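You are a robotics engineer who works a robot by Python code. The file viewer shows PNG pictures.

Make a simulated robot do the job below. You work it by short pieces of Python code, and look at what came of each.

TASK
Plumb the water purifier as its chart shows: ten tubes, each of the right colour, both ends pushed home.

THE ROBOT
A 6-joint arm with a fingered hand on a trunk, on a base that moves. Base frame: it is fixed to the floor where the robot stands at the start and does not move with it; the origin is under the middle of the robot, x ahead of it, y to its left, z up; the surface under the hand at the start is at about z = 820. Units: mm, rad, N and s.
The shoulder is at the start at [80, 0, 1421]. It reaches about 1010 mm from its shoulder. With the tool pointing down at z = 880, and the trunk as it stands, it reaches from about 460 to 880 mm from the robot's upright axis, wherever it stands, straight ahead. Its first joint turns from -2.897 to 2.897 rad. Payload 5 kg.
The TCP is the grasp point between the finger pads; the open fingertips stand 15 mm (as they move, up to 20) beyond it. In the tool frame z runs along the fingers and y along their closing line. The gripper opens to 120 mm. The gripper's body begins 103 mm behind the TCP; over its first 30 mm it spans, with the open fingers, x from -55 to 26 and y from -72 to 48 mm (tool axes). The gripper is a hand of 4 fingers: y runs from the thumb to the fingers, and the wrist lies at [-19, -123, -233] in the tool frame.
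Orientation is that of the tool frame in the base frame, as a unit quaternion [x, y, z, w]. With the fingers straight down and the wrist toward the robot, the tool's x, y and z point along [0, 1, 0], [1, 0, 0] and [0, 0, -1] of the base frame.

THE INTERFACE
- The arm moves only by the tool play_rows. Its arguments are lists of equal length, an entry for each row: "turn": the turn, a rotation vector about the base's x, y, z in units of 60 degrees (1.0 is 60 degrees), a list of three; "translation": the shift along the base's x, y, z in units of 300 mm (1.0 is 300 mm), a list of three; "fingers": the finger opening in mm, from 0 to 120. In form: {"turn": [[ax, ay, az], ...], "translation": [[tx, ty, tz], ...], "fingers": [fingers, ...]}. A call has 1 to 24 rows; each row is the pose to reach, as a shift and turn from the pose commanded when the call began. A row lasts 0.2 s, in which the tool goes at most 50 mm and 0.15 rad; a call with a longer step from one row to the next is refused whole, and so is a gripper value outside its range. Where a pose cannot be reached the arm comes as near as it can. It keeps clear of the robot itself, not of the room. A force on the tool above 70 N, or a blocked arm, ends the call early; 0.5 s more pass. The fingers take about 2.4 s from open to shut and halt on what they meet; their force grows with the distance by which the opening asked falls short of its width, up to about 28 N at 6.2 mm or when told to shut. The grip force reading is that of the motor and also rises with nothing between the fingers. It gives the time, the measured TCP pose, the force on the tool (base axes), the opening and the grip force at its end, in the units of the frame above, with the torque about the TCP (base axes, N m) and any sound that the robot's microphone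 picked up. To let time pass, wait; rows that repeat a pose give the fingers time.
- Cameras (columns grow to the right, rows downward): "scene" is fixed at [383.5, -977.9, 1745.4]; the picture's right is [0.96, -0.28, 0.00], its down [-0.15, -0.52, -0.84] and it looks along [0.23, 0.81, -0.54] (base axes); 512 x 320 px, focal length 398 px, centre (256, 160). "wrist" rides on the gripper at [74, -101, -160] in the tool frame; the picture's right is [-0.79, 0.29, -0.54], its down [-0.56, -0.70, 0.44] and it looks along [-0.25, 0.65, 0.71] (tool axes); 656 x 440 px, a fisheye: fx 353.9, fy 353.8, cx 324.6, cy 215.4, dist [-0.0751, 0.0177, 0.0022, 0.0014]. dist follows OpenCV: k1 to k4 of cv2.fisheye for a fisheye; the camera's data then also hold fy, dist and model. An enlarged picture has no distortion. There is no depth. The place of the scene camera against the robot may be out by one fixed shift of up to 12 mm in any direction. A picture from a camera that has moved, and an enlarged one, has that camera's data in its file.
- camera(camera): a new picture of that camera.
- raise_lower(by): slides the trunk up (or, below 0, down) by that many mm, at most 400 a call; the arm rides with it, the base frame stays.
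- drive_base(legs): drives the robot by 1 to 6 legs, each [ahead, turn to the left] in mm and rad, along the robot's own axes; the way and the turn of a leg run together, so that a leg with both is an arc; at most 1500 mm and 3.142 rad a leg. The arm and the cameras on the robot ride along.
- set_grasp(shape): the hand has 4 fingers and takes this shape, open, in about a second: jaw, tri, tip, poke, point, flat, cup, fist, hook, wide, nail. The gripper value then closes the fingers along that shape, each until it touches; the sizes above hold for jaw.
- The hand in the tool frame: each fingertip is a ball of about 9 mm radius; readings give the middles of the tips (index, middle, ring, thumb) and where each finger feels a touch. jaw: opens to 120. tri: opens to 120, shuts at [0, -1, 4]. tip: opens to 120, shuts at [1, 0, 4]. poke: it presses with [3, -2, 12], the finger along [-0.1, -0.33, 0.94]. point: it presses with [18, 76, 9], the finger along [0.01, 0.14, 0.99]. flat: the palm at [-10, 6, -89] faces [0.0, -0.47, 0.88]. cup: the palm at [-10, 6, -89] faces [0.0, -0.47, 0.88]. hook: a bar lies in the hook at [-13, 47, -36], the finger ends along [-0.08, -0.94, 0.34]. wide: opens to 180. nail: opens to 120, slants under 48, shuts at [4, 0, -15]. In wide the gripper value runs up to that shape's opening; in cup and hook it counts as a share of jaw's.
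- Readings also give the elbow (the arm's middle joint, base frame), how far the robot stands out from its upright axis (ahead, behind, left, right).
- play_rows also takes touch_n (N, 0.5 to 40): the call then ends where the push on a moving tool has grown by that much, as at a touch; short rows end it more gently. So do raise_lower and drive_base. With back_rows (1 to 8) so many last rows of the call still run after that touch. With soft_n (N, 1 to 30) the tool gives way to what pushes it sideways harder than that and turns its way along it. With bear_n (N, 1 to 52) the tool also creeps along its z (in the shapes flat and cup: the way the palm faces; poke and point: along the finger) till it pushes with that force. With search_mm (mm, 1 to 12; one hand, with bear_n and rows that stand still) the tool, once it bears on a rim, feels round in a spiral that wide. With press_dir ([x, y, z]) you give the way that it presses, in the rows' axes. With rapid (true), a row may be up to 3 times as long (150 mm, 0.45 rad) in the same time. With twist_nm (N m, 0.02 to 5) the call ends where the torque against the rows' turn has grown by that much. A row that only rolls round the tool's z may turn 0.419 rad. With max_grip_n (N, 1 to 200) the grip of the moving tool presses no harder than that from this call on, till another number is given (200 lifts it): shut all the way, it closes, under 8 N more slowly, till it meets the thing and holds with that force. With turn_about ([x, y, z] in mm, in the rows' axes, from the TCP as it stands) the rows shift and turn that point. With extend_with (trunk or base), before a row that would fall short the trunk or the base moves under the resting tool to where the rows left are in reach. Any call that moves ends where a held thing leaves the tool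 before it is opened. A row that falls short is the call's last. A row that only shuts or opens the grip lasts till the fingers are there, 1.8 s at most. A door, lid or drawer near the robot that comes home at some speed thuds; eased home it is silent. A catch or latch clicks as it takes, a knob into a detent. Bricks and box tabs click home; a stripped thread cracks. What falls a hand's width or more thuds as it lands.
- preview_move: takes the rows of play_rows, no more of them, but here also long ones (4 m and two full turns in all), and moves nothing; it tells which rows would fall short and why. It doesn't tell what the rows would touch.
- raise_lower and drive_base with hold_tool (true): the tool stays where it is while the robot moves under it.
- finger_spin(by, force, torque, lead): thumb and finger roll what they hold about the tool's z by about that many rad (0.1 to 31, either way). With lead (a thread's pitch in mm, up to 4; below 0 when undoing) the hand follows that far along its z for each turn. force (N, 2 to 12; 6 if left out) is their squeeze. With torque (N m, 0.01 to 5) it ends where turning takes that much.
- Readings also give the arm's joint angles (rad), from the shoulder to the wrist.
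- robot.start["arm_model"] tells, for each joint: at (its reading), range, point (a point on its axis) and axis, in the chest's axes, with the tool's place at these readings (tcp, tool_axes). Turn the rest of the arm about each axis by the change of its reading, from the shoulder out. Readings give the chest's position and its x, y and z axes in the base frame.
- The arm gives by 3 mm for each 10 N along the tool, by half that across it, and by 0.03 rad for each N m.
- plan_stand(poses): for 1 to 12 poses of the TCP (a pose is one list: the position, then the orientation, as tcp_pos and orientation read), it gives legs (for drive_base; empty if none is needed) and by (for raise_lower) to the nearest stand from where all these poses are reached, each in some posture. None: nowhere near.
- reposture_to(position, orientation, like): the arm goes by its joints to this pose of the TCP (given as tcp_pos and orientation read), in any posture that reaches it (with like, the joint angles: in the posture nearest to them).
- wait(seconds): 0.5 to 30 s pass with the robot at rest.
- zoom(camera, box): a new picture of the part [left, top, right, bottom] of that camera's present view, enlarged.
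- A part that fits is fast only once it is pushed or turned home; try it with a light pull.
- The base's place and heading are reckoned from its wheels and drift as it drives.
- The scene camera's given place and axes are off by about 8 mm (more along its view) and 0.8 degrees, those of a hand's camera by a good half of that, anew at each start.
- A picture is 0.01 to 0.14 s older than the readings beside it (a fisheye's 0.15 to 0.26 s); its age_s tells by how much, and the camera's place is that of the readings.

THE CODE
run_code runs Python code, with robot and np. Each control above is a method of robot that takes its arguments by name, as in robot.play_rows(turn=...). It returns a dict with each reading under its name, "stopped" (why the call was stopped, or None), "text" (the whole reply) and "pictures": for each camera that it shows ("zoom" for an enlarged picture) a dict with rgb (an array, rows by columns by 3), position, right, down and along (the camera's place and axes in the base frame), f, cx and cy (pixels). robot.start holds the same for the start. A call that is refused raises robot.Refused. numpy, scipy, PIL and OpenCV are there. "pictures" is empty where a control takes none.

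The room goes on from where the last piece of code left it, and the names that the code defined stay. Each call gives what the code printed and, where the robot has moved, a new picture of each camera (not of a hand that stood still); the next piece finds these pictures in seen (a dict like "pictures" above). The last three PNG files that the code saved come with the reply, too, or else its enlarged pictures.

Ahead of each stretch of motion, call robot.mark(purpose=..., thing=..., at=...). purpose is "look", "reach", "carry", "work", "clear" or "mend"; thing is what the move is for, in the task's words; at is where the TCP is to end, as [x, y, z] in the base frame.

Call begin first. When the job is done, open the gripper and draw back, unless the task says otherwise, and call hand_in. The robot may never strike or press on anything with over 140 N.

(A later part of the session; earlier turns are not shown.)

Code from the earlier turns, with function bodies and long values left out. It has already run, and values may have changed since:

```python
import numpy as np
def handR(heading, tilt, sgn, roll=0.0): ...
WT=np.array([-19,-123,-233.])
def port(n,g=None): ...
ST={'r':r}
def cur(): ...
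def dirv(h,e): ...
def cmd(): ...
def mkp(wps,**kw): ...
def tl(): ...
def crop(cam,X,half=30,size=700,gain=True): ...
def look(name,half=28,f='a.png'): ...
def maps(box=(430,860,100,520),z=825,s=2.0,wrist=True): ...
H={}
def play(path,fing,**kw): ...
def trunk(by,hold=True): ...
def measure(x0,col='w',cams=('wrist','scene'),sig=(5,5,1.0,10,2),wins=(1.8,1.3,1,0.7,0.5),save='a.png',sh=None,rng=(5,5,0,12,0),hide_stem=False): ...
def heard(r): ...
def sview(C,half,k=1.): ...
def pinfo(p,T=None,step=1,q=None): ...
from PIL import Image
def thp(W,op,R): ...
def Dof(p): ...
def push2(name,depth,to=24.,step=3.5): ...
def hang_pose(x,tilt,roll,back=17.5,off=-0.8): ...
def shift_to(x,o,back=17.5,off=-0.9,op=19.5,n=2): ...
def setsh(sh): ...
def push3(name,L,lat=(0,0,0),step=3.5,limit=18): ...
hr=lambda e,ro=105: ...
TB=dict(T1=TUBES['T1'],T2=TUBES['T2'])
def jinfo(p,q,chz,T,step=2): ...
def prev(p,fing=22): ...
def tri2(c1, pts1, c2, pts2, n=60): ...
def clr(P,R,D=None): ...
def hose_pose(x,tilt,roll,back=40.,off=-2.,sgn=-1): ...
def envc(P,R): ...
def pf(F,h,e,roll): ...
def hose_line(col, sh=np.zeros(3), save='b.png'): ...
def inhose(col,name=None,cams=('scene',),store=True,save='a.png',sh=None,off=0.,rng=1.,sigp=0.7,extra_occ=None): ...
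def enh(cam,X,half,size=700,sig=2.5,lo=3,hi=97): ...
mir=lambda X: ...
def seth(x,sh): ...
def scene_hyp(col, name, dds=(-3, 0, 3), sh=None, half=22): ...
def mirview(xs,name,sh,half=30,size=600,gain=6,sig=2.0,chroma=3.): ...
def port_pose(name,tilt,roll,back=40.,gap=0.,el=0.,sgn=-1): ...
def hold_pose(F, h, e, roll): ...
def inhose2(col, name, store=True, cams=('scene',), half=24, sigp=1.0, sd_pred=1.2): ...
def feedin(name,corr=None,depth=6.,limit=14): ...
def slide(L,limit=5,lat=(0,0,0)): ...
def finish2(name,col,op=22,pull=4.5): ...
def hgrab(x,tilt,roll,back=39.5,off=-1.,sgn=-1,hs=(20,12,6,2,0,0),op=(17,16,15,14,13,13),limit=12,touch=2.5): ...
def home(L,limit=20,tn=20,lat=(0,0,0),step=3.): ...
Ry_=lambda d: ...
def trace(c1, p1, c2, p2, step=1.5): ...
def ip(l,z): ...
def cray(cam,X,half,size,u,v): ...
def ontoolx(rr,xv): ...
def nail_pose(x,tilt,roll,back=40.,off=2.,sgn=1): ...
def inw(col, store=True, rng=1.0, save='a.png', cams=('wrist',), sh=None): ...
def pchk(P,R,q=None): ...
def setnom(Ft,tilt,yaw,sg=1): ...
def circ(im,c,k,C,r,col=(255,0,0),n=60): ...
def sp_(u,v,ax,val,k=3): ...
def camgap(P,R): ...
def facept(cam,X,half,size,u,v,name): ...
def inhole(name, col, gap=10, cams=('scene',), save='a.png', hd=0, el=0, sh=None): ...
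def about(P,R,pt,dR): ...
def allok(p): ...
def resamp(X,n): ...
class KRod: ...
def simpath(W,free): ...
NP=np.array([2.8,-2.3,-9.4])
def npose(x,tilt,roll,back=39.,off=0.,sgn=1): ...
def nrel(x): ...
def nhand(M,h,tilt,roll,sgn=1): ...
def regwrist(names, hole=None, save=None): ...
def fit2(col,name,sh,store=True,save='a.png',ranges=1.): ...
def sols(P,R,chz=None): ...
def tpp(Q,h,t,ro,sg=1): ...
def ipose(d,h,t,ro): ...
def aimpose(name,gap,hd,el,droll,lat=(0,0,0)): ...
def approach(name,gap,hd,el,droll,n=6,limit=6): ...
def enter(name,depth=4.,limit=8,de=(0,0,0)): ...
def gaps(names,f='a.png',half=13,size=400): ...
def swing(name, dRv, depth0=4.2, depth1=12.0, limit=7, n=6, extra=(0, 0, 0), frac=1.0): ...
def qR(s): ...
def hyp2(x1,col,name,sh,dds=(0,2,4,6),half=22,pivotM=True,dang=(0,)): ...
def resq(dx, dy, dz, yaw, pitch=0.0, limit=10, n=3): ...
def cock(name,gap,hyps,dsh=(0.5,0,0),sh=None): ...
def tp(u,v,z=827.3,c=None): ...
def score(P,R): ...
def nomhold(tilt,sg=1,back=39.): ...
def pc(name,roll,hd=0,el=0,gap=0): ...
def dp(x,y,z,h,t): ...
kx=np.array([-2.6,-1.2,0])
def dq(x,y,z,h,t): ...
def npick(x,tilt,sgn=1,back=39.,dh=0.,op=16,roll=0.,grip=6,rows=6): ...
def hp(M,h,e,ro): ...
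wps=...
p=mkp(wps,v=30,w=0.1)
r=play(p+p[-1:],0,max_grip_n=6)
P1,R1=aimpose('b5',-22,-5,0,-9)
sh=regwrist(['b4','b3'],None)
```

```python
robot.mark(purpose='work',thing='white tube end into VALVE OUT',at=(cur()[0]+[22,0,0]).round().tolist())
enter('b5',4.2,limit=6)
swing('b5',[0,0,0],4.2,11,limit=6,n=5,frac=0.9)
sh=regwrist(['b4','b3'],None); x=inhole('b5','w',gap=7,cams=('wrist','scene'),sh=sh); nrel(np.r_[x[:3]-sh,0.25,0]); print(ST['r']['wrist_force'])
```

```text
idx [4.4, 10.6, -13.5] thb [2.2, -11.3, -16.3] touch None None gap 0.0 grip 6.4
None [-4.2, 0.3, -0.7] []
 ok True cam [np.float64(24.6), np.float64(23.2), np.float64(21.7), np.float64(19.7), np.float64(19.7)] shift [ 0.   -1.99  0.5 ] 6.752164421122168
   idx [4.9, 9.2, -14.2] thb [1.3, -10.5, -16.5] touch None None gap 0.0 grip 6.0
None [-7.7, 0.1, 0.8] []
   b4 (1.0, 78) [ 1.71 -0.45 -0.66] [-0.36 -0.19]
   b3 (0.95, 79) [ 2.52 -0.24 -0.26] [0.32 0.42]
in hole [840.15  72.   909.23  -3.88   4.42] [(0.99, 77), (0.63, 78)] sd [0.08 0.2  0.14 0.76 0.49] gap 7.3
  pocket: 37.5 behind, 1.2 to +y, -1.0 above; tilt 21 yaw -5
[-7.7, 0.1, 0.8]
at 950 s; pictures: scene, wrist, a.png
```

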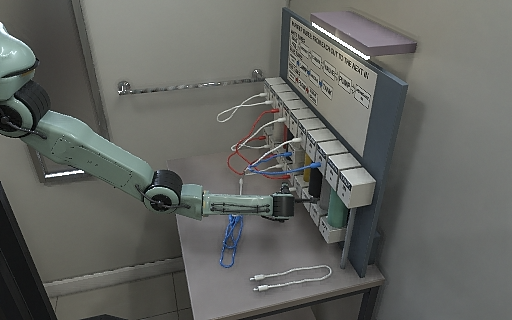

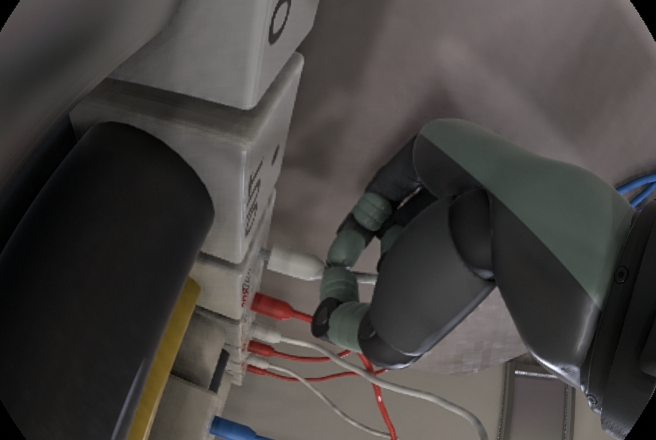

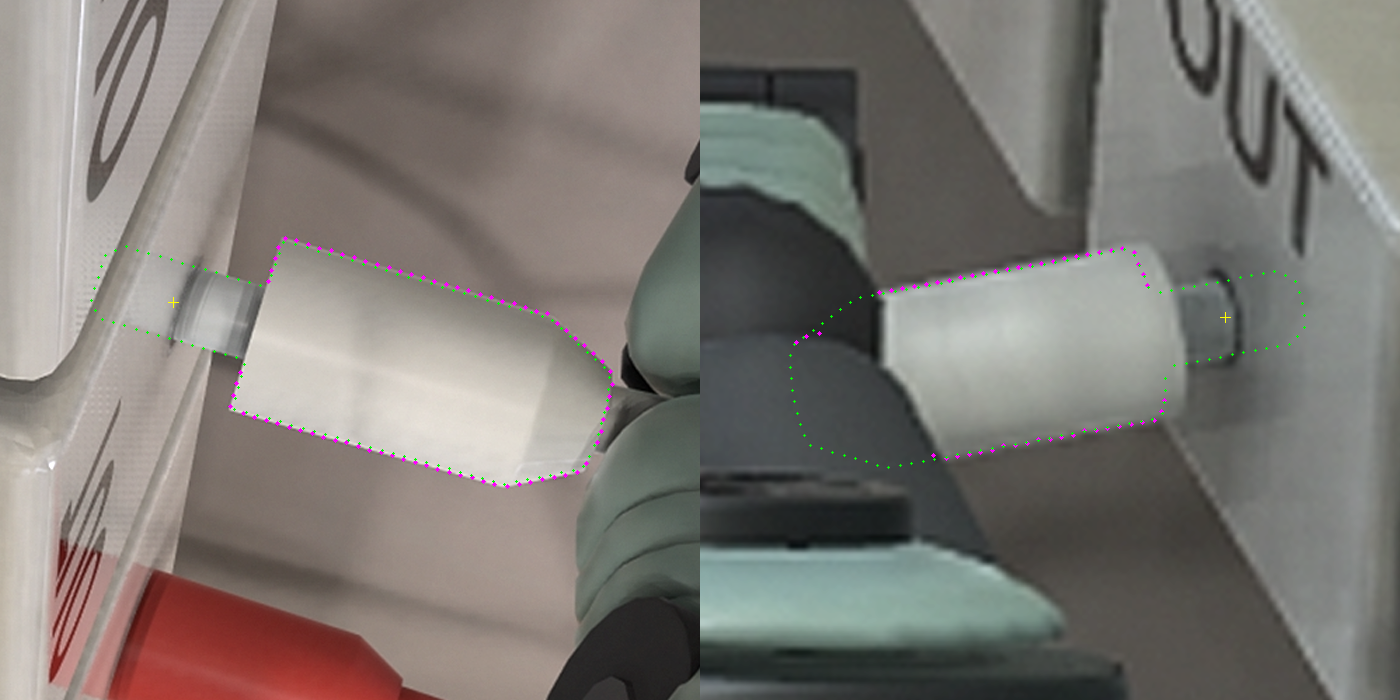

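```python
print(pchk(cmd()[0]+[17,0,0],cmd()[1]))
ok=home(17,15,15,lat=(0,-1.2,2.0),step=2.5); print(ok)
sh=regwrist(['b4','b3'],None); x=inhole('b5','w',gap=1,cams=('wrist',),sh=sh); look('b5',25,'b.png')
```

```text
[821.  84. 908.] tubes [344, 209, 219, 107, 66, 33] env -10  [ 0.2   0.9   0.48  0.99 -1.41  1.58] D 744
   idx [6.8, 8.8, -14.9] thb [-1.2, -9.4, -17.3] touch None None gap 0.0 grip 15.2
 pushed [ 9.5 -1.8 -0.2] F [-10.0, -0.7, 2.2] stopped in row 8: ['heard: snap']
True
   b4 (1.0, 78) [ 2.94 -0.39 -0.58] [-0.31 -0.17]
   b3 (0.94, 79) [2.25 0.25 0.05] [0.72 0.25]
in hole [847.15  70.93 909.63   0.29   2.27] [(0.96, 76)] sd [0.12 0.35 0.2  1.73 0.92] gap 0.3
at 953 s; pictures: scene, wrist, a.png, b.png
```

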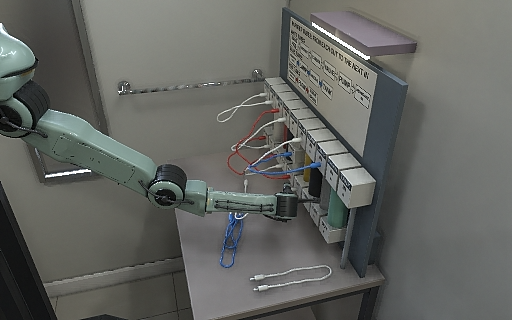

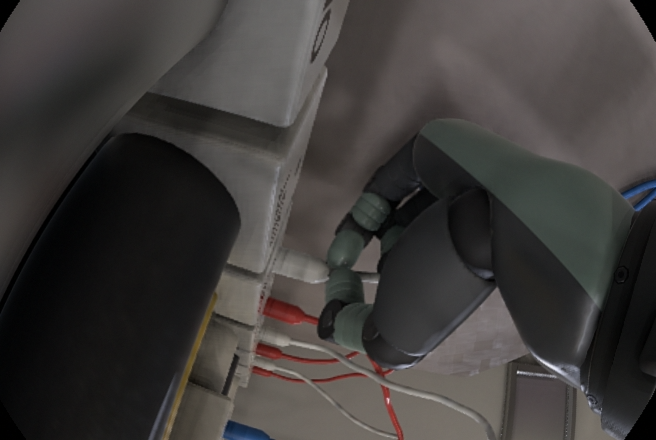

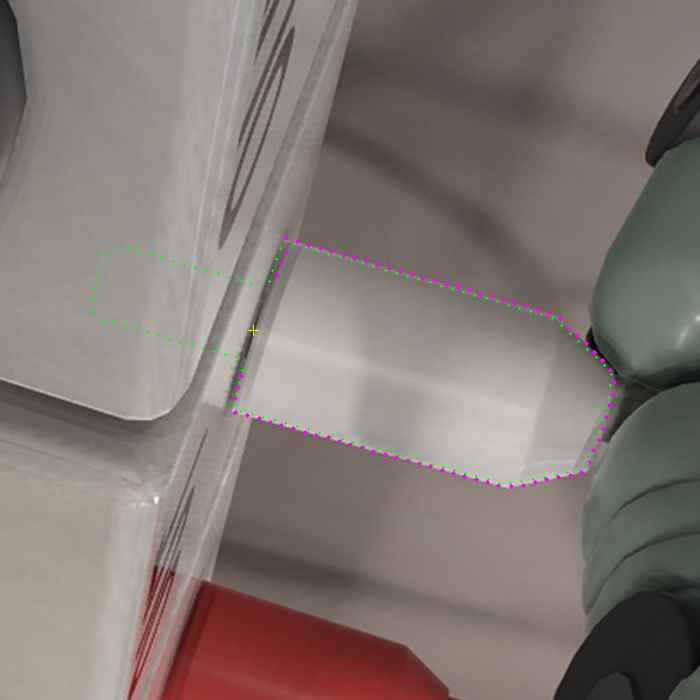

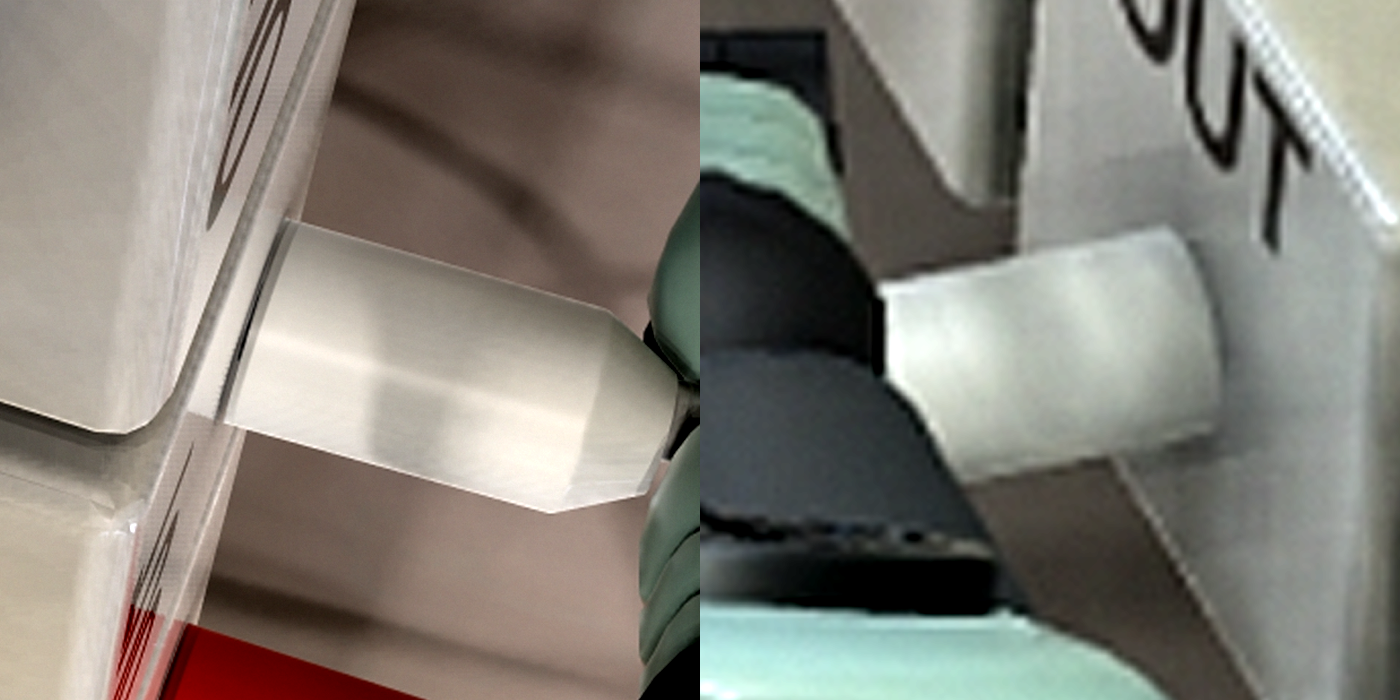

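```python
r=finish2('b5','w',op=22,pull=8)
gaps(['b5','b4','b3','b2','b1','b0','m4','t5'],half=11)
```

```text
pull [7.99, -0.16, 0.47] [-5.6 -0.5  0.9]
   idx [4.3, 20.9, -15.8] thb [3.7, -22.5, -17.3] touch None None gap 23.4 grip 0.1
 F [-0.6, 0.0, 0.2]
at 955 s; pictures: scene, wrist, a.png
```

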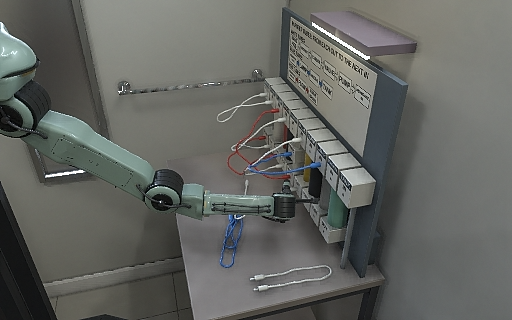

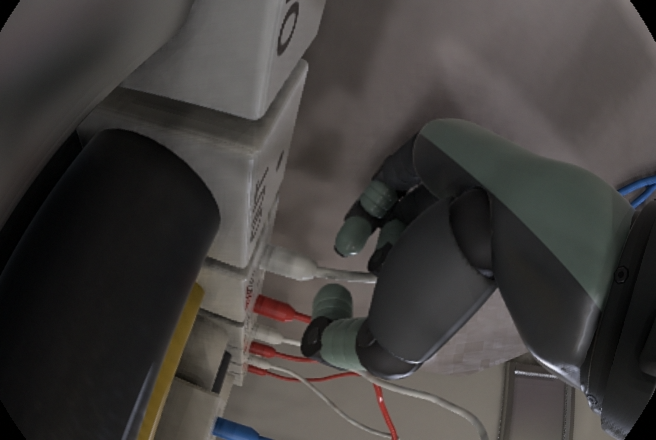

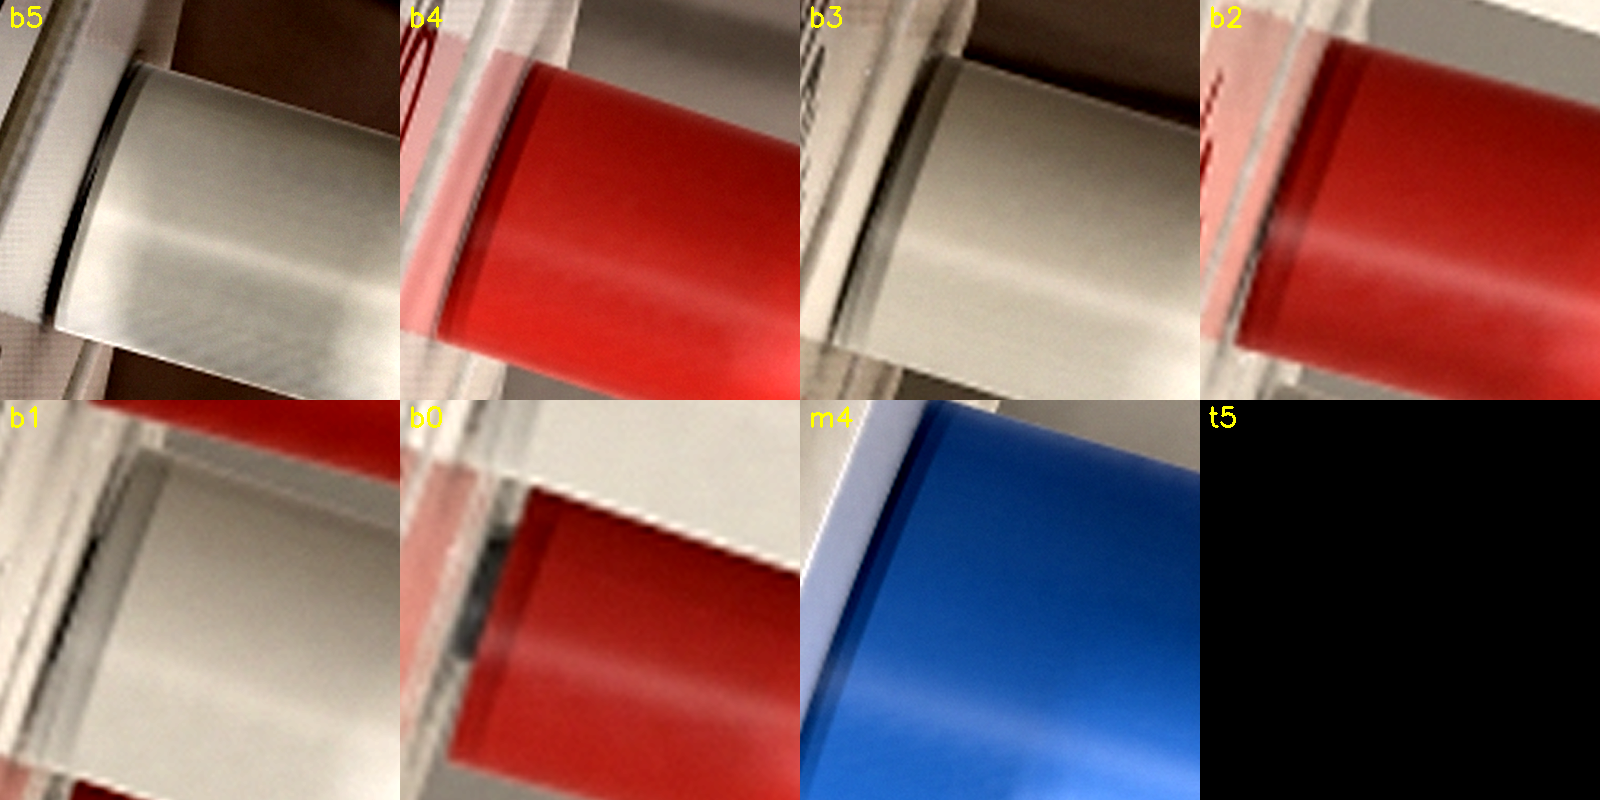

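```python
xW=measure(np.r_[613,-210,827.3,180,0],'w',cams=('scene',),sig=(5,5,0.3,10,1),save='a.png')
xW2=measure(np.r_[613,-251,827.3,180,0],'w',cams=('scene',),sig=(5,5,0.3,10,1),save=None)
xx=xW.copy(); xx[:3]=xW[:3]-41*dirv(xW[3],0)+kx; xx[3]-=7; xx[4]=0
Pg,Rg,_=npose(xx,9,4,0,0,1)
for cz in (1260,1275,1290): print(cz,np.linalg.norm(Pg+Rg@WT-[80,0,cz]).round(),sols(Pg,Rg,cz))
Pc,Rc=cmd(); zc=Rc[:,2]
def hq(M,h,t,ro,sg=1): R=handR(h,t,sg,ro); return np.array(M,float)-R@NP,R
wps=[(Pc-zc*22+[0,0,0],Rc),(Pc-zc*55+[-15,0,8],Rc),hq((715,-45,925),25,18,75),hq((670,-130,930),90,12,40),hq((655,-195,930),145,9,12),(Pg+[0,0,73+28],Rg)]
p=mkp(wps,v=40,w=0.135); print(len(p),allok(p)); pinfo(p,TB,2)
```

```text
plug [ 613.38 -212.5   827.3   179.26    0.64] [(0.96, 107)] sd [0.11 0.25 0.3  0.63 0.74]
plug [ 612.59 -252.46  827.3   179.6     0.96] [(0.96, 109)] sd [0.11 0.24 0.3  0.6  0.73]
1260 725.0 [[0.49, 0.95, 0.73, 0.53, -1.98, -1.73, 112]]
1275 730.0 [[0.49, 0.95, 0.68, 0.53, -1.94, -1.75, 112]]
1290 734.0 [[0.49, 0.96, 0.62, 0.52, -1.89, -1.78, 112]]
30 True
0  [799.  71. 908.] [ 0.23  0.78  0.72  0.97 -1.5   1.66] arm 88 env 12 
2  [765.  24. 914.] [ 0.31  0.72  0.86  0.93 -1.64  1.63] arm 112 env 37 
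4  [737.  -7. 917.] [ 0.35  0.78  0.83  0.81 -1.78  1.41] arm 97 env 36 
6  [713. -36. 920.] [ 0.36  0.83  0.82  0.66 -1.88  1.18] arm 86 env 35 
8  [702. -56. 920.] [ 0.36  0.9   0.75  0.54 -1.9   0.9 ] arm 71 env 33 
10  [693. -74. 921.] [ 0.34  0.94  0.71  0.43 -1.91  0.63] arm 60 env 43 T6 29
12  [684. -93. 921.] [ 0.33  0.94  0.76  0.33 -1.92  0.38] arm 57 env 49 T6 19
14  [ 675. -111.  921.] [ 0.32  0.9   0.87  0.24 -1.94  0.14] arm 62 env 55 T6 26
16  [ 667. -129.  921.] [ 0.31  0.85  1.01  0.18 -1.96 -0.1 ] arm 75 env 68 
18  [ 663. -145.  921.] [ 0.33  0.82  1.09  0.22 -1.94 -0.35] arm 91 env 78 
20  [ 661. -161.  921.] [ 0.37  0.8   1.13  0.3  -1.93 -0.61] arm 106 env 86 
22  [ 659. -177.  920.] [ 0.41  0.78  1.15  0.39 -1.93 -0.87] arm 119 env 97 
24  [ 657. -192.  920.] [ 0.45  0.79  1.13  0.47 -1.94 -1.13] arm 129 env 102 
26  [ 655. -203.  919.] [ 0.48  0.85  1.    0.53 -1.98 -1.4 ] arm 122 env 103 
28  [ 654. -211.  919.] [ 0.49  0.93  0.8   0.55 -2.   -1.66] arm 109 env 102 
29  [ 653. -213.  918.] [ 0.49  0.95  0.77  0.54 -2.01 -1.71] arm 107 env 100
at 955 s; pictures: a.png
```

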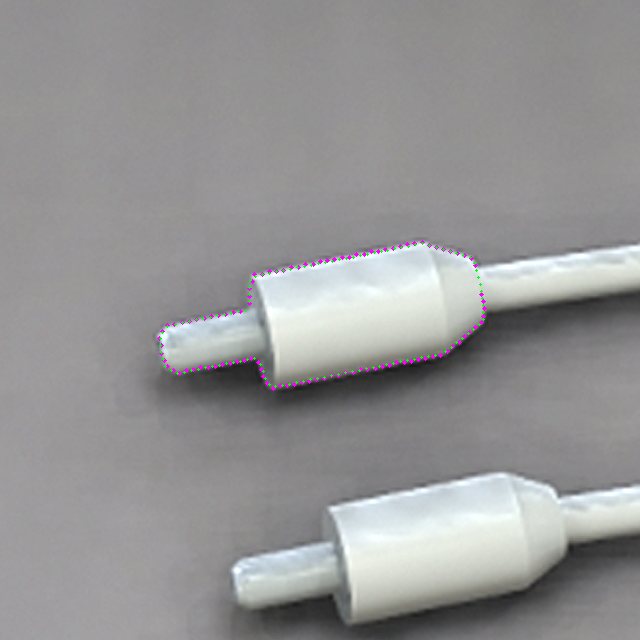

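```python
wps=[(Pc-zc*22+[0,0,0],Rc),(Pc-zc*55+[-15,0,6],Rc),hq((705,-50,918),25,18,75),hq((660,-135,915),90,12,38),hq((653,-197,912),145,9,12),(Pg+[0,0,58+27],Rg)]
p=mkp(wps,v=42,w=0.14); print(len(p),allok(p))
robot.mark(purpose='clear',thing='white tube at VALVE OUT',at=p[2][0].round().tolist())
r=play(p[:3],22); print(r['stopped'],r['wrist_force'])
robot.mark(purpose='reach',thing='white tube for PUMP OUT, hose behind its left plug',at=Pg.round().tolist())
r=play(p[3:12],22); r=play(p[12:],16); print(r['stopped'],r['wrist_force'],heard(r))
r=trunk(-58,False); print(cur()[0],ST['r']['chest position'])
xW=measure(xW,'w',cams=('wrist',),sig=(5,5,0.3,10,1),rng=(6,6,0,6,0)); nrel(xW)
```

```text
29 True
None [0.4, 0.3, 0.4]
None [0.6, -0.5, -0.5] []
t 963.6 stop None tcp [652.4, -211.7, 842.8] F [0.0, 0.0, 1.1] T [0.0, 0.02, 0.0] gap 15.2 grip 0.0 q [ 0.49  0.95  0.72  0.53 -1.97 -1.73] chest 1290.6
    fingertips: [[5.3, 15.4, -15.2], [-11.6, -4.1, -55.5], [-33.7, -8.0, -65.0], [3.8, -17.9, -15.4]]
[ 652.4 -211.7  842.8] [-0.3, -0.4, 1290.6]
plug [ 610.92 -212.49  827.4   178.91    0.05] [(1.0, 109)] sd [0.09 0.14 0.28 0.41 0.83]
  pocket: 40.0 behind, -1.7 to +y, 25.2 above; tilt 10 yaw -7
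at 964 s; pictures: scene, wrist, a.png
```

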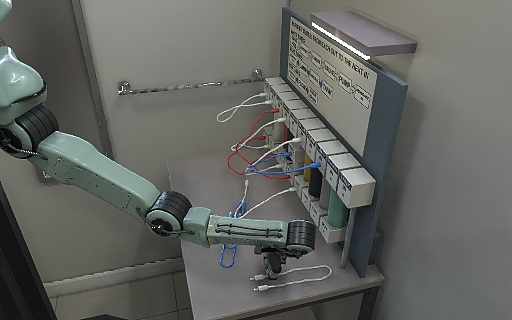

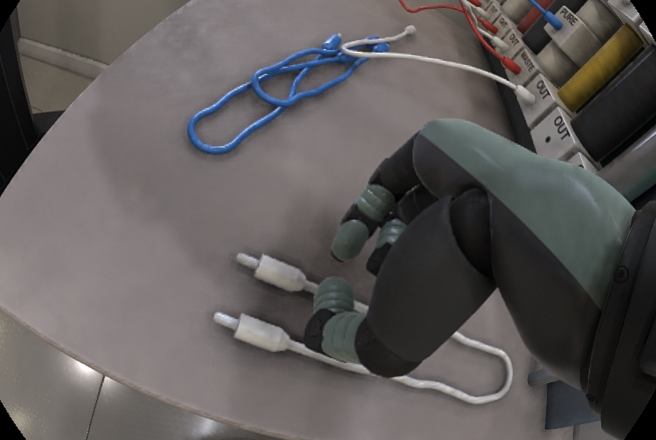

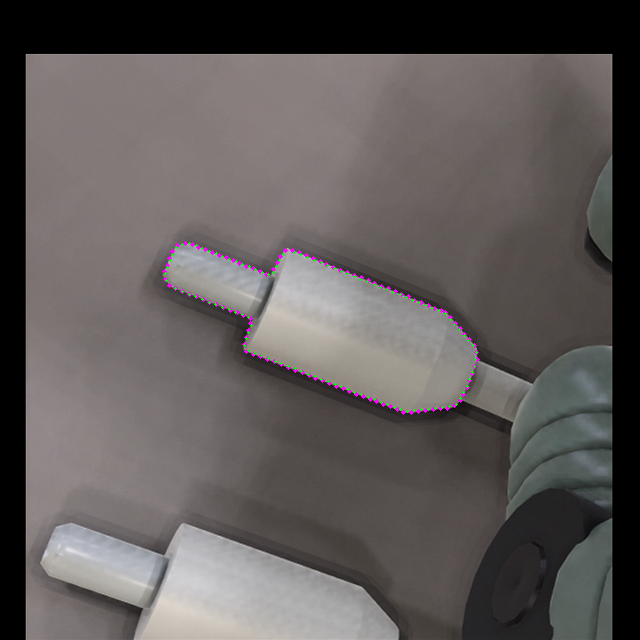

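```python
npick(xW,10,1,back=41,dh=-6,op=12,roll=4,rows=5)
Image.fromarray(np.hstack([crop(k,xW[:3]-30*dirv(xW[3],0)+[0,-15,0],50) for k in ('wrist','scene')])).save('a.png')
```

```text
down stopped in row 5: [-0.7, -0.6, 2.5]
  tips (fwd,left,up) [-41.45 -17.99   1.42 -40.28  12.93   5.83] touch [array([-41.68, -17.56,  -6.02]), None]
   idx [5.7, 8.0, -13.6] thb [3.3, -11.2, -16.0] touch [3.3, 8.3, -6.1] [-1.7, -3.8, -5.6] gap 0.0 grip 6.0
  tips (fwd,left,up) [-39.75 -10.67   1.41 -40.49   8.54   4.69] touch [array([-40.86, -10.31,  -6.39]), array([-44.39,   2.29,  -6.87])]
 tips apart 19.5 [-0.6, 0.9, 1.8]
  pocket: 40.8 behind, 0.1 to +y, -2.5 above; tilt 10 yaw -6
at 968 s; pictures: scene, wrist, a.png
```

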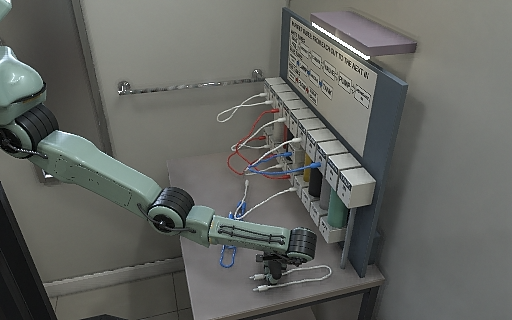

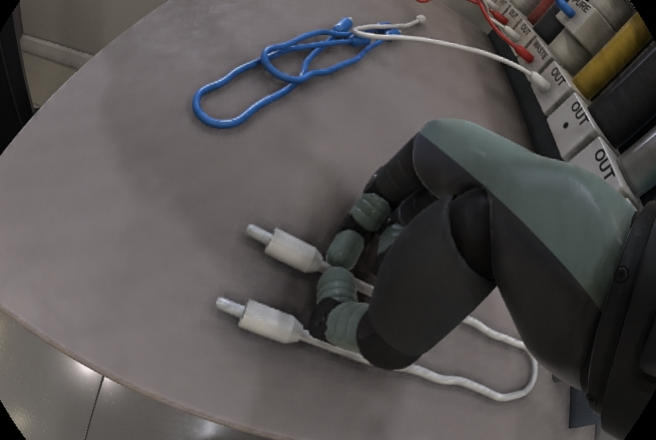

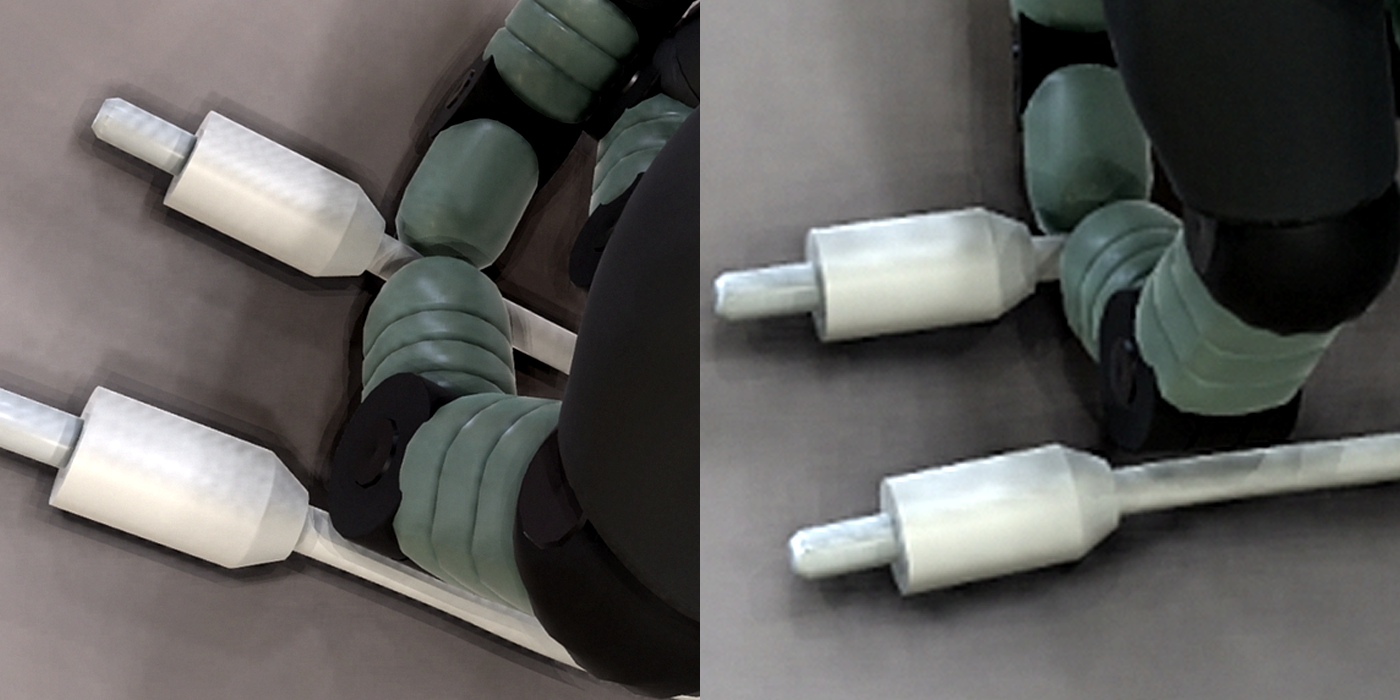

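```python
H['at']=np.array([np.cos(np.radians(12)),0,np.sin(np.radians(12))]); H['Ft']=NP+40.5*H['at']
Pc,Rc=cmd(); M0=Pc+Rc@NP
wps=[(Pc+[-1,1,9],Rc),hp(M0+[-10,8,28],165,3,4),hp((612,-175,905),135,12,6),hp((592,-125,1030),92,28,15),hp((590,-20,1160),55,45,45),hp((570,110,1245),25,55,85),hp((520,205,1225),12,56,106)]
p=mkp(wps,v=36,w=0.115); print(len(p),allok(p)); pinfo(p,TB,2)
wps2=[hp((495,222,1200),14,54,106),hp((500,190,1145),16,48,106),hp((525,100,1055),14,34,105),hp((580,30,968),6,16,102),hp((670,-5,925),0,4,100),hp(port('b6')-[86,0,0],-3,0,98)]
p2=mkp(wps2,start=p[-1],v=30,w=0.1); print(allok(p+p2)); pinfo(p+p2,TB,3)
maps((420,900,-300,400),825,1.5,wrist=False)
```

```text
28 False
0  [ 651. -211.  822.] [ 0.49  0.97  0.61  0.52 -1.9  -1.76] arm 109 env 6 
2  [ 640. -202.  846.] [ 0.5   0.92  0.76  0.57 -1.99 -1.52] arm 116 env 31 
4 NO [ 628. -189.  868.] [ 0.51  0.84  0.98  0.65 -2.01 -1.22] arm 140 env 53 
6 NO [ 615. -176.  891.] [ 0.53  0.76  1.17  0.72 -2.01 -0.92] arm 161 env 72 
8 NO [ 607. -161.  924.] [ 0.55  0.72  1.33  0.8  -2.01 -0.61] arm 155 env 100 
10 NO [ 601. -146.  962.] [ 0.57  0.7   1.47  0.87 -2.01 -0.3 ] arm 151 env 132 
12 NO [ 595. -130.  999.] [ 0.58  0.67  1.62  0.93 -2.01  0.02] arm 149 env 163 
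14 NO [ 591. -104. 1042.] [ 0.57  0.67  1.73  1.   -2.01  0.36] arm 149 env 177 
16 NO [ 590.  -63. 1091.] [ 0.54  0.69  1.8   1.13 -2.01  0.73] arm 149 env 182 
18 NO [ 589.  -22. 1141.] [ 0.5   0.7   1.88  1.24 -2.01  1.09] arm 148 env 187 
20 NO [ 582.   32. 1183.] [ 0.44  0.69  1.95  1.36 -2.01  1.36] arm 142 env 196 
22  [ 573.   90. 1223.] [ 0.36  0.65  2.01  1.45 -1.89  1.57] arm 133 env 207 
24  [ 552.  150. 1237.] [ 0.25  0.56  2.1   1.48 -1.74  1.68] arm 122 env 226 
26  [ 522.  205. 1226.] [ 0.14  0.43  2.17  1.47 -1.61  1.69] arm 126 env 251 
27  [ 517.  215. 1225.] [ 0.11  0.41  2.18  1.47 -1.58  1.69] arm 128 env 255 
False
0  [ 651. -211.  822.] [ 0.49  0.97  0.61  0.52 -1.9  -1.76] arm 109 env 6 
3 NO [ 634. -195.  858.] [ 0.5   0.88  0.87  0.61 -2.01 -1.37] arm 127 env 42 
6 NO [ 615. -176.  891.] [ 0.53  0.76  1.17  0.72 -2.01 -0.92] arm 161 env 72 
9 NO [ 604. -153.  943.] [ 0.56  0.71  1.4   0.84 -2.01 -0.45] arm 153 env 116 
12 NO [ 595. -130.  999.] [ 0.58  0.67  1.62  0.93 -2.01  0.02] arm 149 env 163 
15 NO [ 591.  -84. 1067.] [ 0.55  0.68  1.76  1.07 -2.01  0.54] arm 149 env 180 
18 NO [ 589.  -22. 1141.] [ 0.5   0.7   1.88  1.24 -2.01  1.09] arm 148 env 187 
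21  [ 577.   61. 1203.] [ 0.4   0.67  1.98  1.41 -1.96  1.47] arm 138 env 201 
24  [ 552.  150. 1237.] [ 0.25  0.56  2.1   1.48 -1.74  1.68] arm 122 env 226 
27  [ 517.  215. 1225.] [ 0.11  0.41  2.18  1.47 -1.58  1.69] arm 128 env 255 
30  [ 494.  220. 1181.] [ 0.11  0.31  2.19  1.48 -1.62  1.67] arm 141 env 264 
33  [ 505.  168. 1114.] [ 0.23  0.26  2.06  1.53 -1.76  1.62] arm 137 env 198 
36  [ 525.  109. 1053.] [ 0.35  0.26  1.92  1.5  -1.88  1.6 ] arm 123 env 141 
39  [562.  60. 992.] [ 0.43  0.29  1.75  1.38 -1.93  1.64] arm 107 env 88 
42  [623.  23. 946.] [ 0.44  0.4   1.52  1.24 -1.91  1.67] arm 94 env 50 
45  [702.   5. 919.] [ 0.4   0.58  1.2   1.12 -1.82  1.66] arm 105 env 31 
48  [761.   4. 909.] [ 0.37  0.74  0.9   1.07 -1.71  1.6 ] arm 122 env 25
at 968 s; pictures: map.png
```

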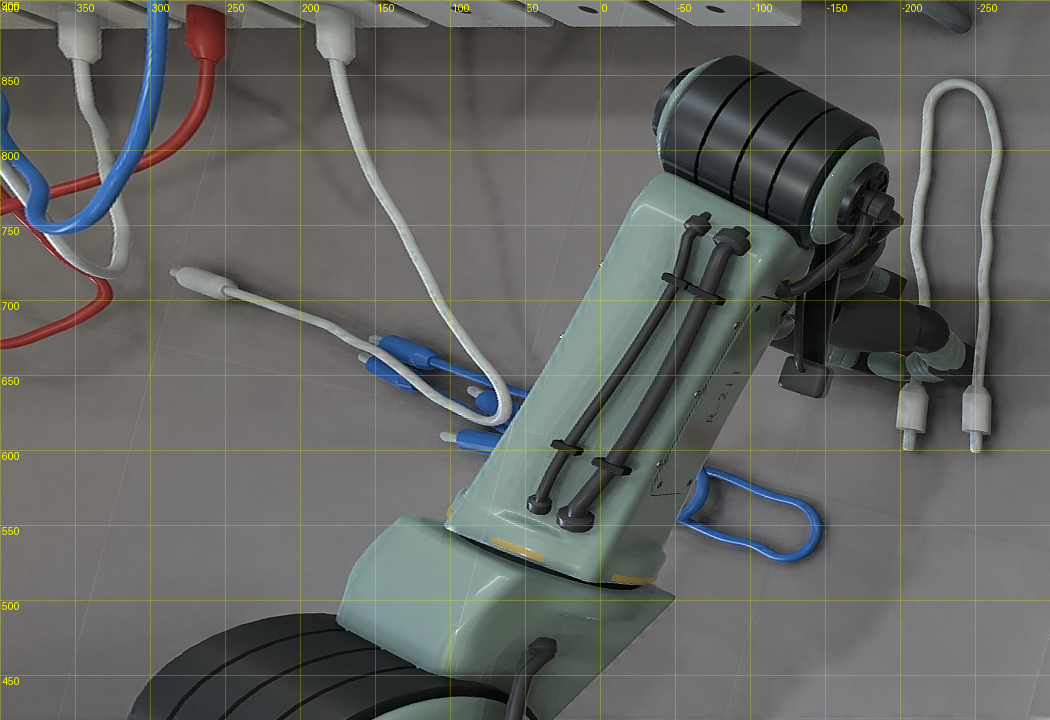

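```python
def fitel(M,h,ro,e0,lim=-1.92,cz=None):
    for e in range(e0,85,3):
        s=sols(*hp(M,h,e,ro),cz)
        if s and s[0][4]>lim: return e
    return None
W=[(M0+[-8,14,26],160,2,2),((622,-150,890),130,0,8),((600,-85,1010),92,5,20),((590,0,1150),55,30,40),((565,120,1240),25,75,50),((525,215,1225),12,106,56)]
wps=[(Pc+[-1,2,8],Rc)]
for M,h,ro,e0 in W:
    e=fitel(M,h,ro,e0,-1.96 if M[2]<900 else -1.93); print(np.round(M),h,ro,e); wps.append(hp(M,h,e if e is not None else e0,ro))
p=mkp(wps,v=36,w=0.115); print(len(p),allok(p)); pinfo(p,TB,2)
```

```text
[ 644. -199.  851.] 160 2 5
[ 622 -150  890] 130 0 8
[ 600  -85 1010] 92 5 35
[ 590    0 1150] 55 30 52
[ 565  120 1240] 25 75 50
[ 525  215 1225] 12 106 56
29 True
0  [ 652. -210.  820.] [ 0.49  0.97  0.61  0.52 -1.9  -1.76] arm 109 env 4 
2  [ 646. -200.  837.] [ 0.5   0.94  0.68  0.59 -1.94 -1.55] arm 117 env 22 
4  [ 638. -182.  853.] [ 0.52  0.82  0.95  0.69 -1.98 -1.25] arm 143 env 38 
6  [ 629. -161.  870.] [ 0.53  0.7   1.23  0.76 -1.97 -0.96] arm 146 env 55 
8  [ 621. -141.  893.] [ 0.54  0.62  1.42  0.82 -1.95 -0.68] arm 137 env 78 
10  [ 615. -121.  928.] [ 0.55  0.59  1.53  0.91 -1.95 -0.39] arm 138 env 105 
12  [ 608. -102.  963.] [ 0.56  0.55  1.66  0.98 -1.94 -0.1 ] arm 139 env 132 
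14  [602. -81. 999.] [ 0.57  0.51  1.8   1.02 -1.91  0.21] arm 142 env 159 
16  [ 598.  -48. 1053.] [ 0.54  0.5   1.94  1.07 -1.91  0.56] arm 140 env 192 
18  [ 594.  -12. 1111.] [ 0.5   0.52  2.08  1.1  -1.89  0.93] arm 136 env 201 
20  [ 586.   32. 1162.] [ 0.44  0.56  2.16  1.14 -1.91  1.28] arm 131 env 211 
22  [ 574.   87. 1204.] [ 0.35  0.61  2.18  1.24 -1.92  1.59] arm 129 env 221 
24  [ 558.  142. 1233.] [ 0.26  0.6   2.19  1.32 -1.84  1.79] arm 124 env 233 
26  [ 535.  196. 1228.] [ 0.16  0.48  2.18  1.4  -1.67  1.74] arm 121 env 243 
28  [ 522.  225. 1225.] [ 0.09  0.41  2.16  1.44 -1.57  1.69] arm 127 env 250
at 968 s; pictures: none, as the robot has not moved
```

```python
W=[(M0+[-6,10,26],160,2,2),((640,-170,890),130,-3,8),((645,-150,1010),92,-5,22),((645,-135,1140),58,5,42),((625,-95,1240),40,25,55),((570,60,1258),25,68,56),((525,215,1228),12,106,56)]
wps=[(Pc+[-1,2,8],Rc)]
for M,h,ro,e0 in W:
    e=fitel(M,h,ro,e0,-1.96 if M[2]<900 else -1.94); print(np.round(M),h,ro,e); wps.append(hp(M,h,e if e is not None else e0,ro))
p=mkp(wps,v=34,w=0.115); print(len(p),allok(p)); pinfo(p,TB,2); print([R[2].round(2) for P,R in wps])
```

```text
[ 646. -203.  851.] 160 2 2
[ 640 -170  890] 130 -3 8
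[ 645 -150 1010] 92 -5 22
[ 645 -135 1140] 58 5 42
[ 625  -95 1240] 40 25 55
[ 570   60 1258] 25 68 56
[ 525  215 1228] 12 106 56
34 True
0  [ 652. -210.  820.] [ 0.49  0.96  0.62  0.52 -1.9  -1.76] arm 110 env 5 
2  [ 648. -202.  839.] [ 0.51  0.91  0.76  0.6  -1.94 -1.53] arm 124 env 23 
4  [ 645. -190.  855.] [ 0.53  0.82  0.96  0.71 -1.95 -1.26] arm 151 env 40 
6  [ 643. -175.  871.] [ 0.55  0.73  1.16  0.79 -1.92 -0.99] arm 152 env 57 
8  [ 643. -165.  898.] [ 0.57  0.66  1.34  0.85 -1.88 -0.72] arm 144 env 83 
10  [ 645. -158.  936.] [ 0.59  0.62  1.5   0.89 -1.85 -0.45] arm 144 env 120 
12  [ 647. -152.  975.] [ 0.6   0.58  1.66  0.88 -1.81 -0.17] arm 144 env 150 
14  [ 648. -145. 1016.] [ 0.6   0.56  1.81  0.86 -1.78  0.11] arm 144 env 154 
16  [ 649. -139. 1064.] [ 0.61  0.57  1.92  0.86 -1.77  0.4 ] arm 145 env 155 
18  [ 649. -133. 1112.] [ 0.6   0.58  2.03  0.82 -1.78  0.7 ] arm 144 env 162 
20  [ 642. -116. 1168.] [ 0.59  0.64  2.11  0.86 -1.83  1.  ] arm 147 env 173 
22  [ 629.  -87. 1224.] [ 0.59  0.7   2.16  0.96 -1.86  1.28] arm 153 env 192 
24  [ 608.  -31. 1241.] [ 0.54  0.7   2.19  1.11 -1.89  1.48] arm 151 env 211 
26  [ 585.   32. 1249.] [ 0.46  0.68  2.2   1.24 -1.88  1.64] arm 143 env 228 
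28  [ 563.   95. 1250.] [ 0.36  0.62  2.21  1.34 -1.82  1.73] arm 130 env 239 
30  [ 543.  158. 1239.] [ 0.24  0.52  2.21  1.39 -1.71  1.74] arm 121 env 242 
32  [ 525.  215. 1229.] [ 0.11  0.43  2.17  1.44 -1.59  1.7 ] arm 125 env 249 
33  [ 522.  225. 1228.] [ 0.09  0.42  2.17  1.44 -1.57  1.69] arm 126 env 251 
[array([ 0.17, -0.07, -0.98]), array([ 0.24, -0.03, -0.97]), array([ 0.34,  0.05, -0.94]), array([ 0.56,  0.08, -0.83]), array([ 0.81, -0.06, -0.59]), array([ 0.91, -0.24, -0.34]), array([ 0.85, -0.52, -0.03]), array([ 0.78, -0.54,  0.32])]
at 968 s; pictures: none, as the robot has not moved
```

```python
wps=[(Pc+[-1,2,8],Rc),hp(M0+[-6,10,26],160,2,2),hp((640,-170,890),130,10,-3),hp((645,-150,1010),92,32,-3),hp((645,-135,1140),58,54,10),hp((625,-95,1240),38,64,35),hp((570,60,1258),22,62,75),hp((522,225,1228),10,58,110)]
p=mkp(wps,v=30,w=0.11); print(len(p),allok(p))
if allok(p):
    robot.mark(purpose='carry',thing='white tube for PUMP OUT: lift it so that its free end can be laid at the front-left',at=p[-1][0].round().tolist())
    r=play(p[:20],0,max_grip_n=6); tl(); print(r['stopped'],r['wrist_force'],heard(r))
    if not r['stopped']: r=play(p[20:]+p[-1:],0,max_grip_n=6); tl(); print(r['stopped'],r['wrist_force'],heard(r))
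    setnom(NP+39*np.array([0.96,-0.03,0.26]),16,-3)
    x=inw('w',save='c.png',rng=0.8)
    Image.fromarray(sview([560,200,1020],300,1.0)).save('a.png')
```

```text
37 True
   idx [5.7, 8.0, -13.6] thb [3.3, -11.2, -16.0] touch None None gap 0.0 grip 2.5
None [0.0, 0.1, -1.1] []
   idx [5.7, 8.0, -13.6] thb [3.3, -11.7, -15.3] touch None None gap 0.0 grip 3.3
None [-0.5, -1.0, -0.3] []
held [ 544.86  223.53 1259.36   20.31   55.24] [(0.86, 108)] sd [0.06 1.1  0.17 2.28 0.48] Ft [43.89 -4.47 -4.77] tilt 17.1 yaw 4.0 back 40.2 off [ 1.1 -5.4 -2.2]
at 979 s; pictures: scene, wrist, c.png, a.png
```

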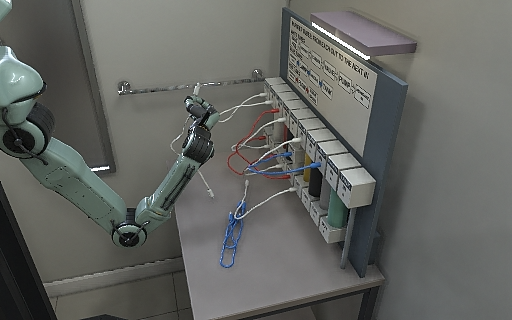

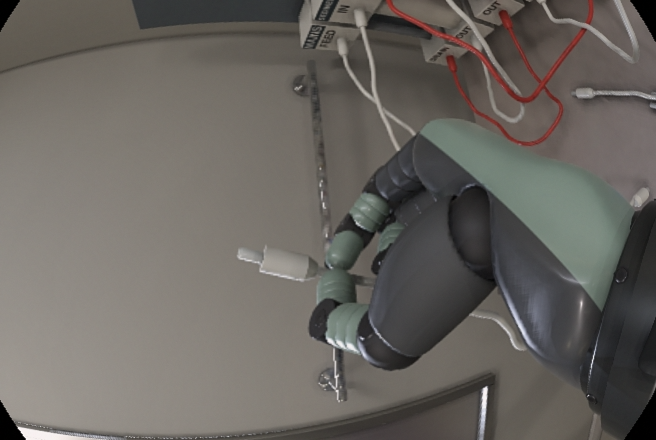

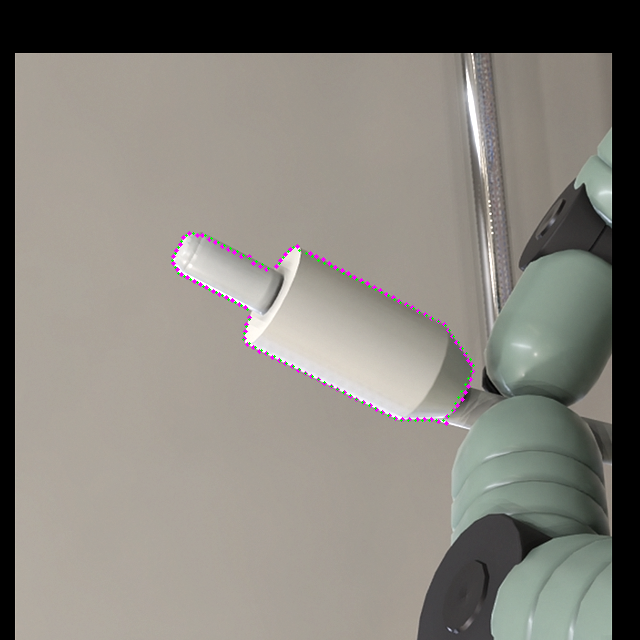

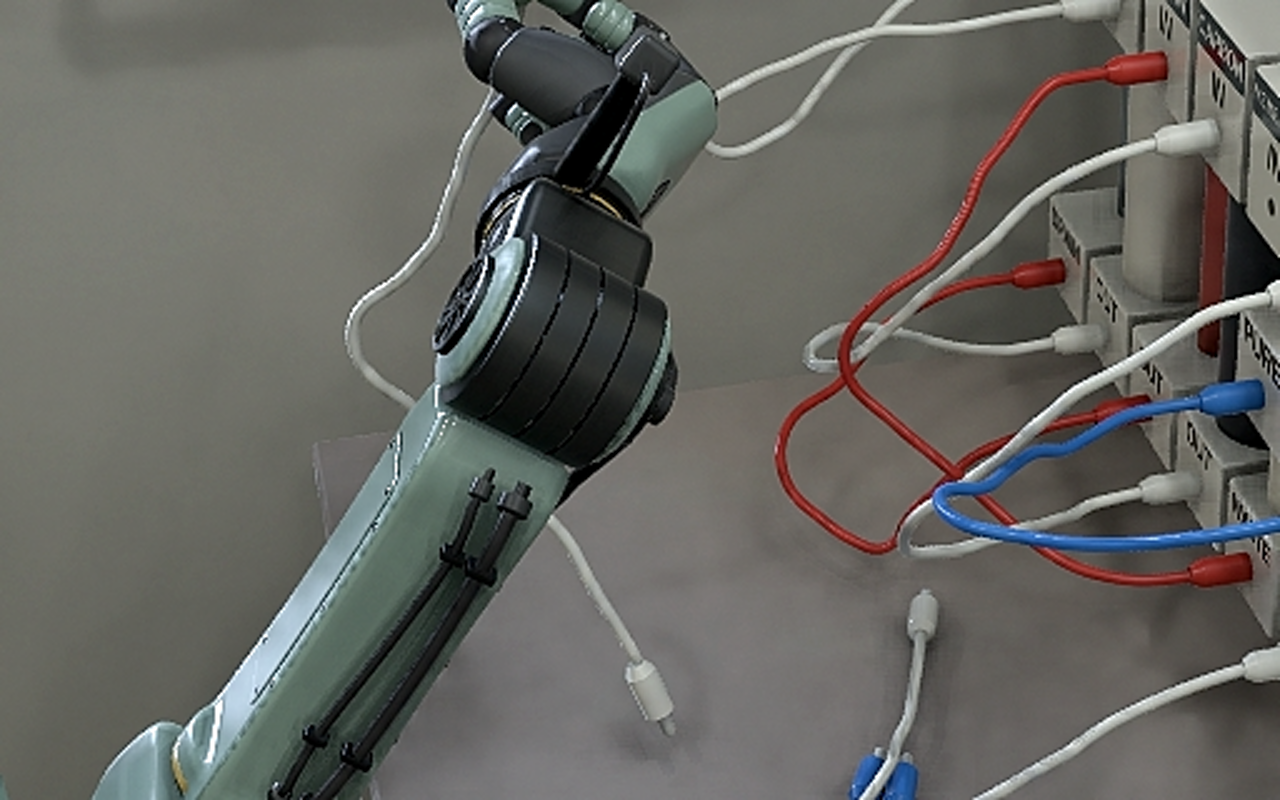

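```python
H['at']=np.array([np.cos(np.radians(15)),0,np.sin(np.radians(15))]); H['Ft']=NP+40.5*H['at']
for M in ((600,-80,1228),(630,-120,1228),(620,-160,1228)):
    for h,ro in ((-60,105),(-45,100),(-30,95),(-45,80),(-30,70)):
        P,R=hp(M,h,56,ro); print(M,h,ro,round(Dof([(P,R)])),sols(P,R)[:1],R[2].round(2))
print(robot.start['arm_model'][3] if isinstance(robot.start['arm_model'],list) else str(robot.start['arm_model'])[:900])
```

```text
(600, -80, 1228) -60 105 307 [[0.4, 0.21, 2.52, 0.5, -1.25, 2.08, 184]] [ 0.76 -0.54  0.35]
(600, -80, 1228) -45 100 333 [[0.52, 0.29, 2.45, 0.81, -1.37, 1.96, 172]] [ 0.78 -0.55  0.31]
(600, -80, 1228) -30 95 370 [[0.6, 0.38, 2.33, 1.05, -1.48, 1.85, 160]] [ 0.79 -0.56  0.26]
(600, -80, 1228) -45 80 284 [] [ 0.83 -0.55  0.12]
(600, -80, 1228) -30 70 296 [[0.41, 0.43, 2.56, 0.44, -1.73, 1.98, 137]] [ 0.85 -0.53  0.03]
(630, -120, 1228) -60 105 349 [[0.47, 0.28, 2.4, 0.59, -1.22, 2.02, 170]] [ 0.76 -0.54  0.35]
(630, -120, 1228) -45 100 378 [[0.58, 0.36, 2.31, 0.87, -1.34, 1.89, 161]] [ 0.78 -0.55  0.31]
(630, -120, 1228) -30 95 417 [[0.64, 0.45, 2.18, 1.09, -1.46, 1.77, 154]] [ 0.79 -0.56  0.26]
(630, -120, 1228) -45 80 326 [[0.41, 0.4, 2.47, 0.35, -1.56, 2.03, 141]] [ 0.83 -0.55  0.12]
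(630, -120, 1228) -30 70 340 [[0.48, 0.47, 2.43, 0.51, -1.66, 1.92, 137]] [ 0.85 -0.53  0.03]
(620, -160, 1228) -60 105 361 [[0.59, 0.3, 2.36, 0.71, -1.24, 1.97, 174]] [ 0.76 -0.54  0.35]
(620, -160, 1228) -45 100 393 [[0.68, 0.38, 2.26, 0.97, -1.37, 1.84, 166]] [ 0.78 -0.55  0.31]
(620, -160, 1228) -30 95 434 [[0.73, 0.48, 2.13, 1.17, -1.49, 1.73, 162]] [ 0.79 -0.56  0.26]
(620, -160, 1228) -45 80 335 [[0.53, 0.42, 2.44, 0.47, -1.55, 1.99, 148]] [ 0.83 -0.55  0.12]
(620, -160, 1228) -30 70 352 [[0.59, 0.48, 2.39, 0.61, -1.65, 1.89, 146]] [ 0.85 -0.53  0.03]
{'at': [0.42289, 0.07121, 0.0, 2.21238, 0.25063, -1.67813, -0.31765], 'range': [[-2.86234, 2.86234], [-1.15192, 2.16421], [0.0, 0.0], [0.03491, 2.56563], [-2.86234, 2.86234], [-2.00713, 2.00713], [-3.00197, 3.00197]], 'point': [[79.9, 0.1, 105.1], [79.9, 0.1, 0.1], [87.9, -3.5, -121.8], [141.6, -27.7, -403.2], [239.7, -71.9, -361.4], [399.1, -143.6, -210.2], [441.2, -143.6, -266.1]], 'axis': [[0.0001, 0.0, -1.0], [-0.4104, -0.9119, 0.0], [0.0, 0.0, 0.0], [-0.4104, -0.9119, 0.0], [0.6898, -0.3104, 0.6541], [-0.2496, -0.95, -0.1876], [0.6018, -0.0004, -0.7987]], 'slides': [False, False, False, False, False, False, False], 'tcp': [522.0, -124.3, -443.2], 'tool_axes': [[0.0002, 1.0, -0.0003], [1.0, -0.0002, -0.0001], [-0.0001, -0.0003, -1.0]]}
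at 979 s; pictures: none, as the robot has not moved
```

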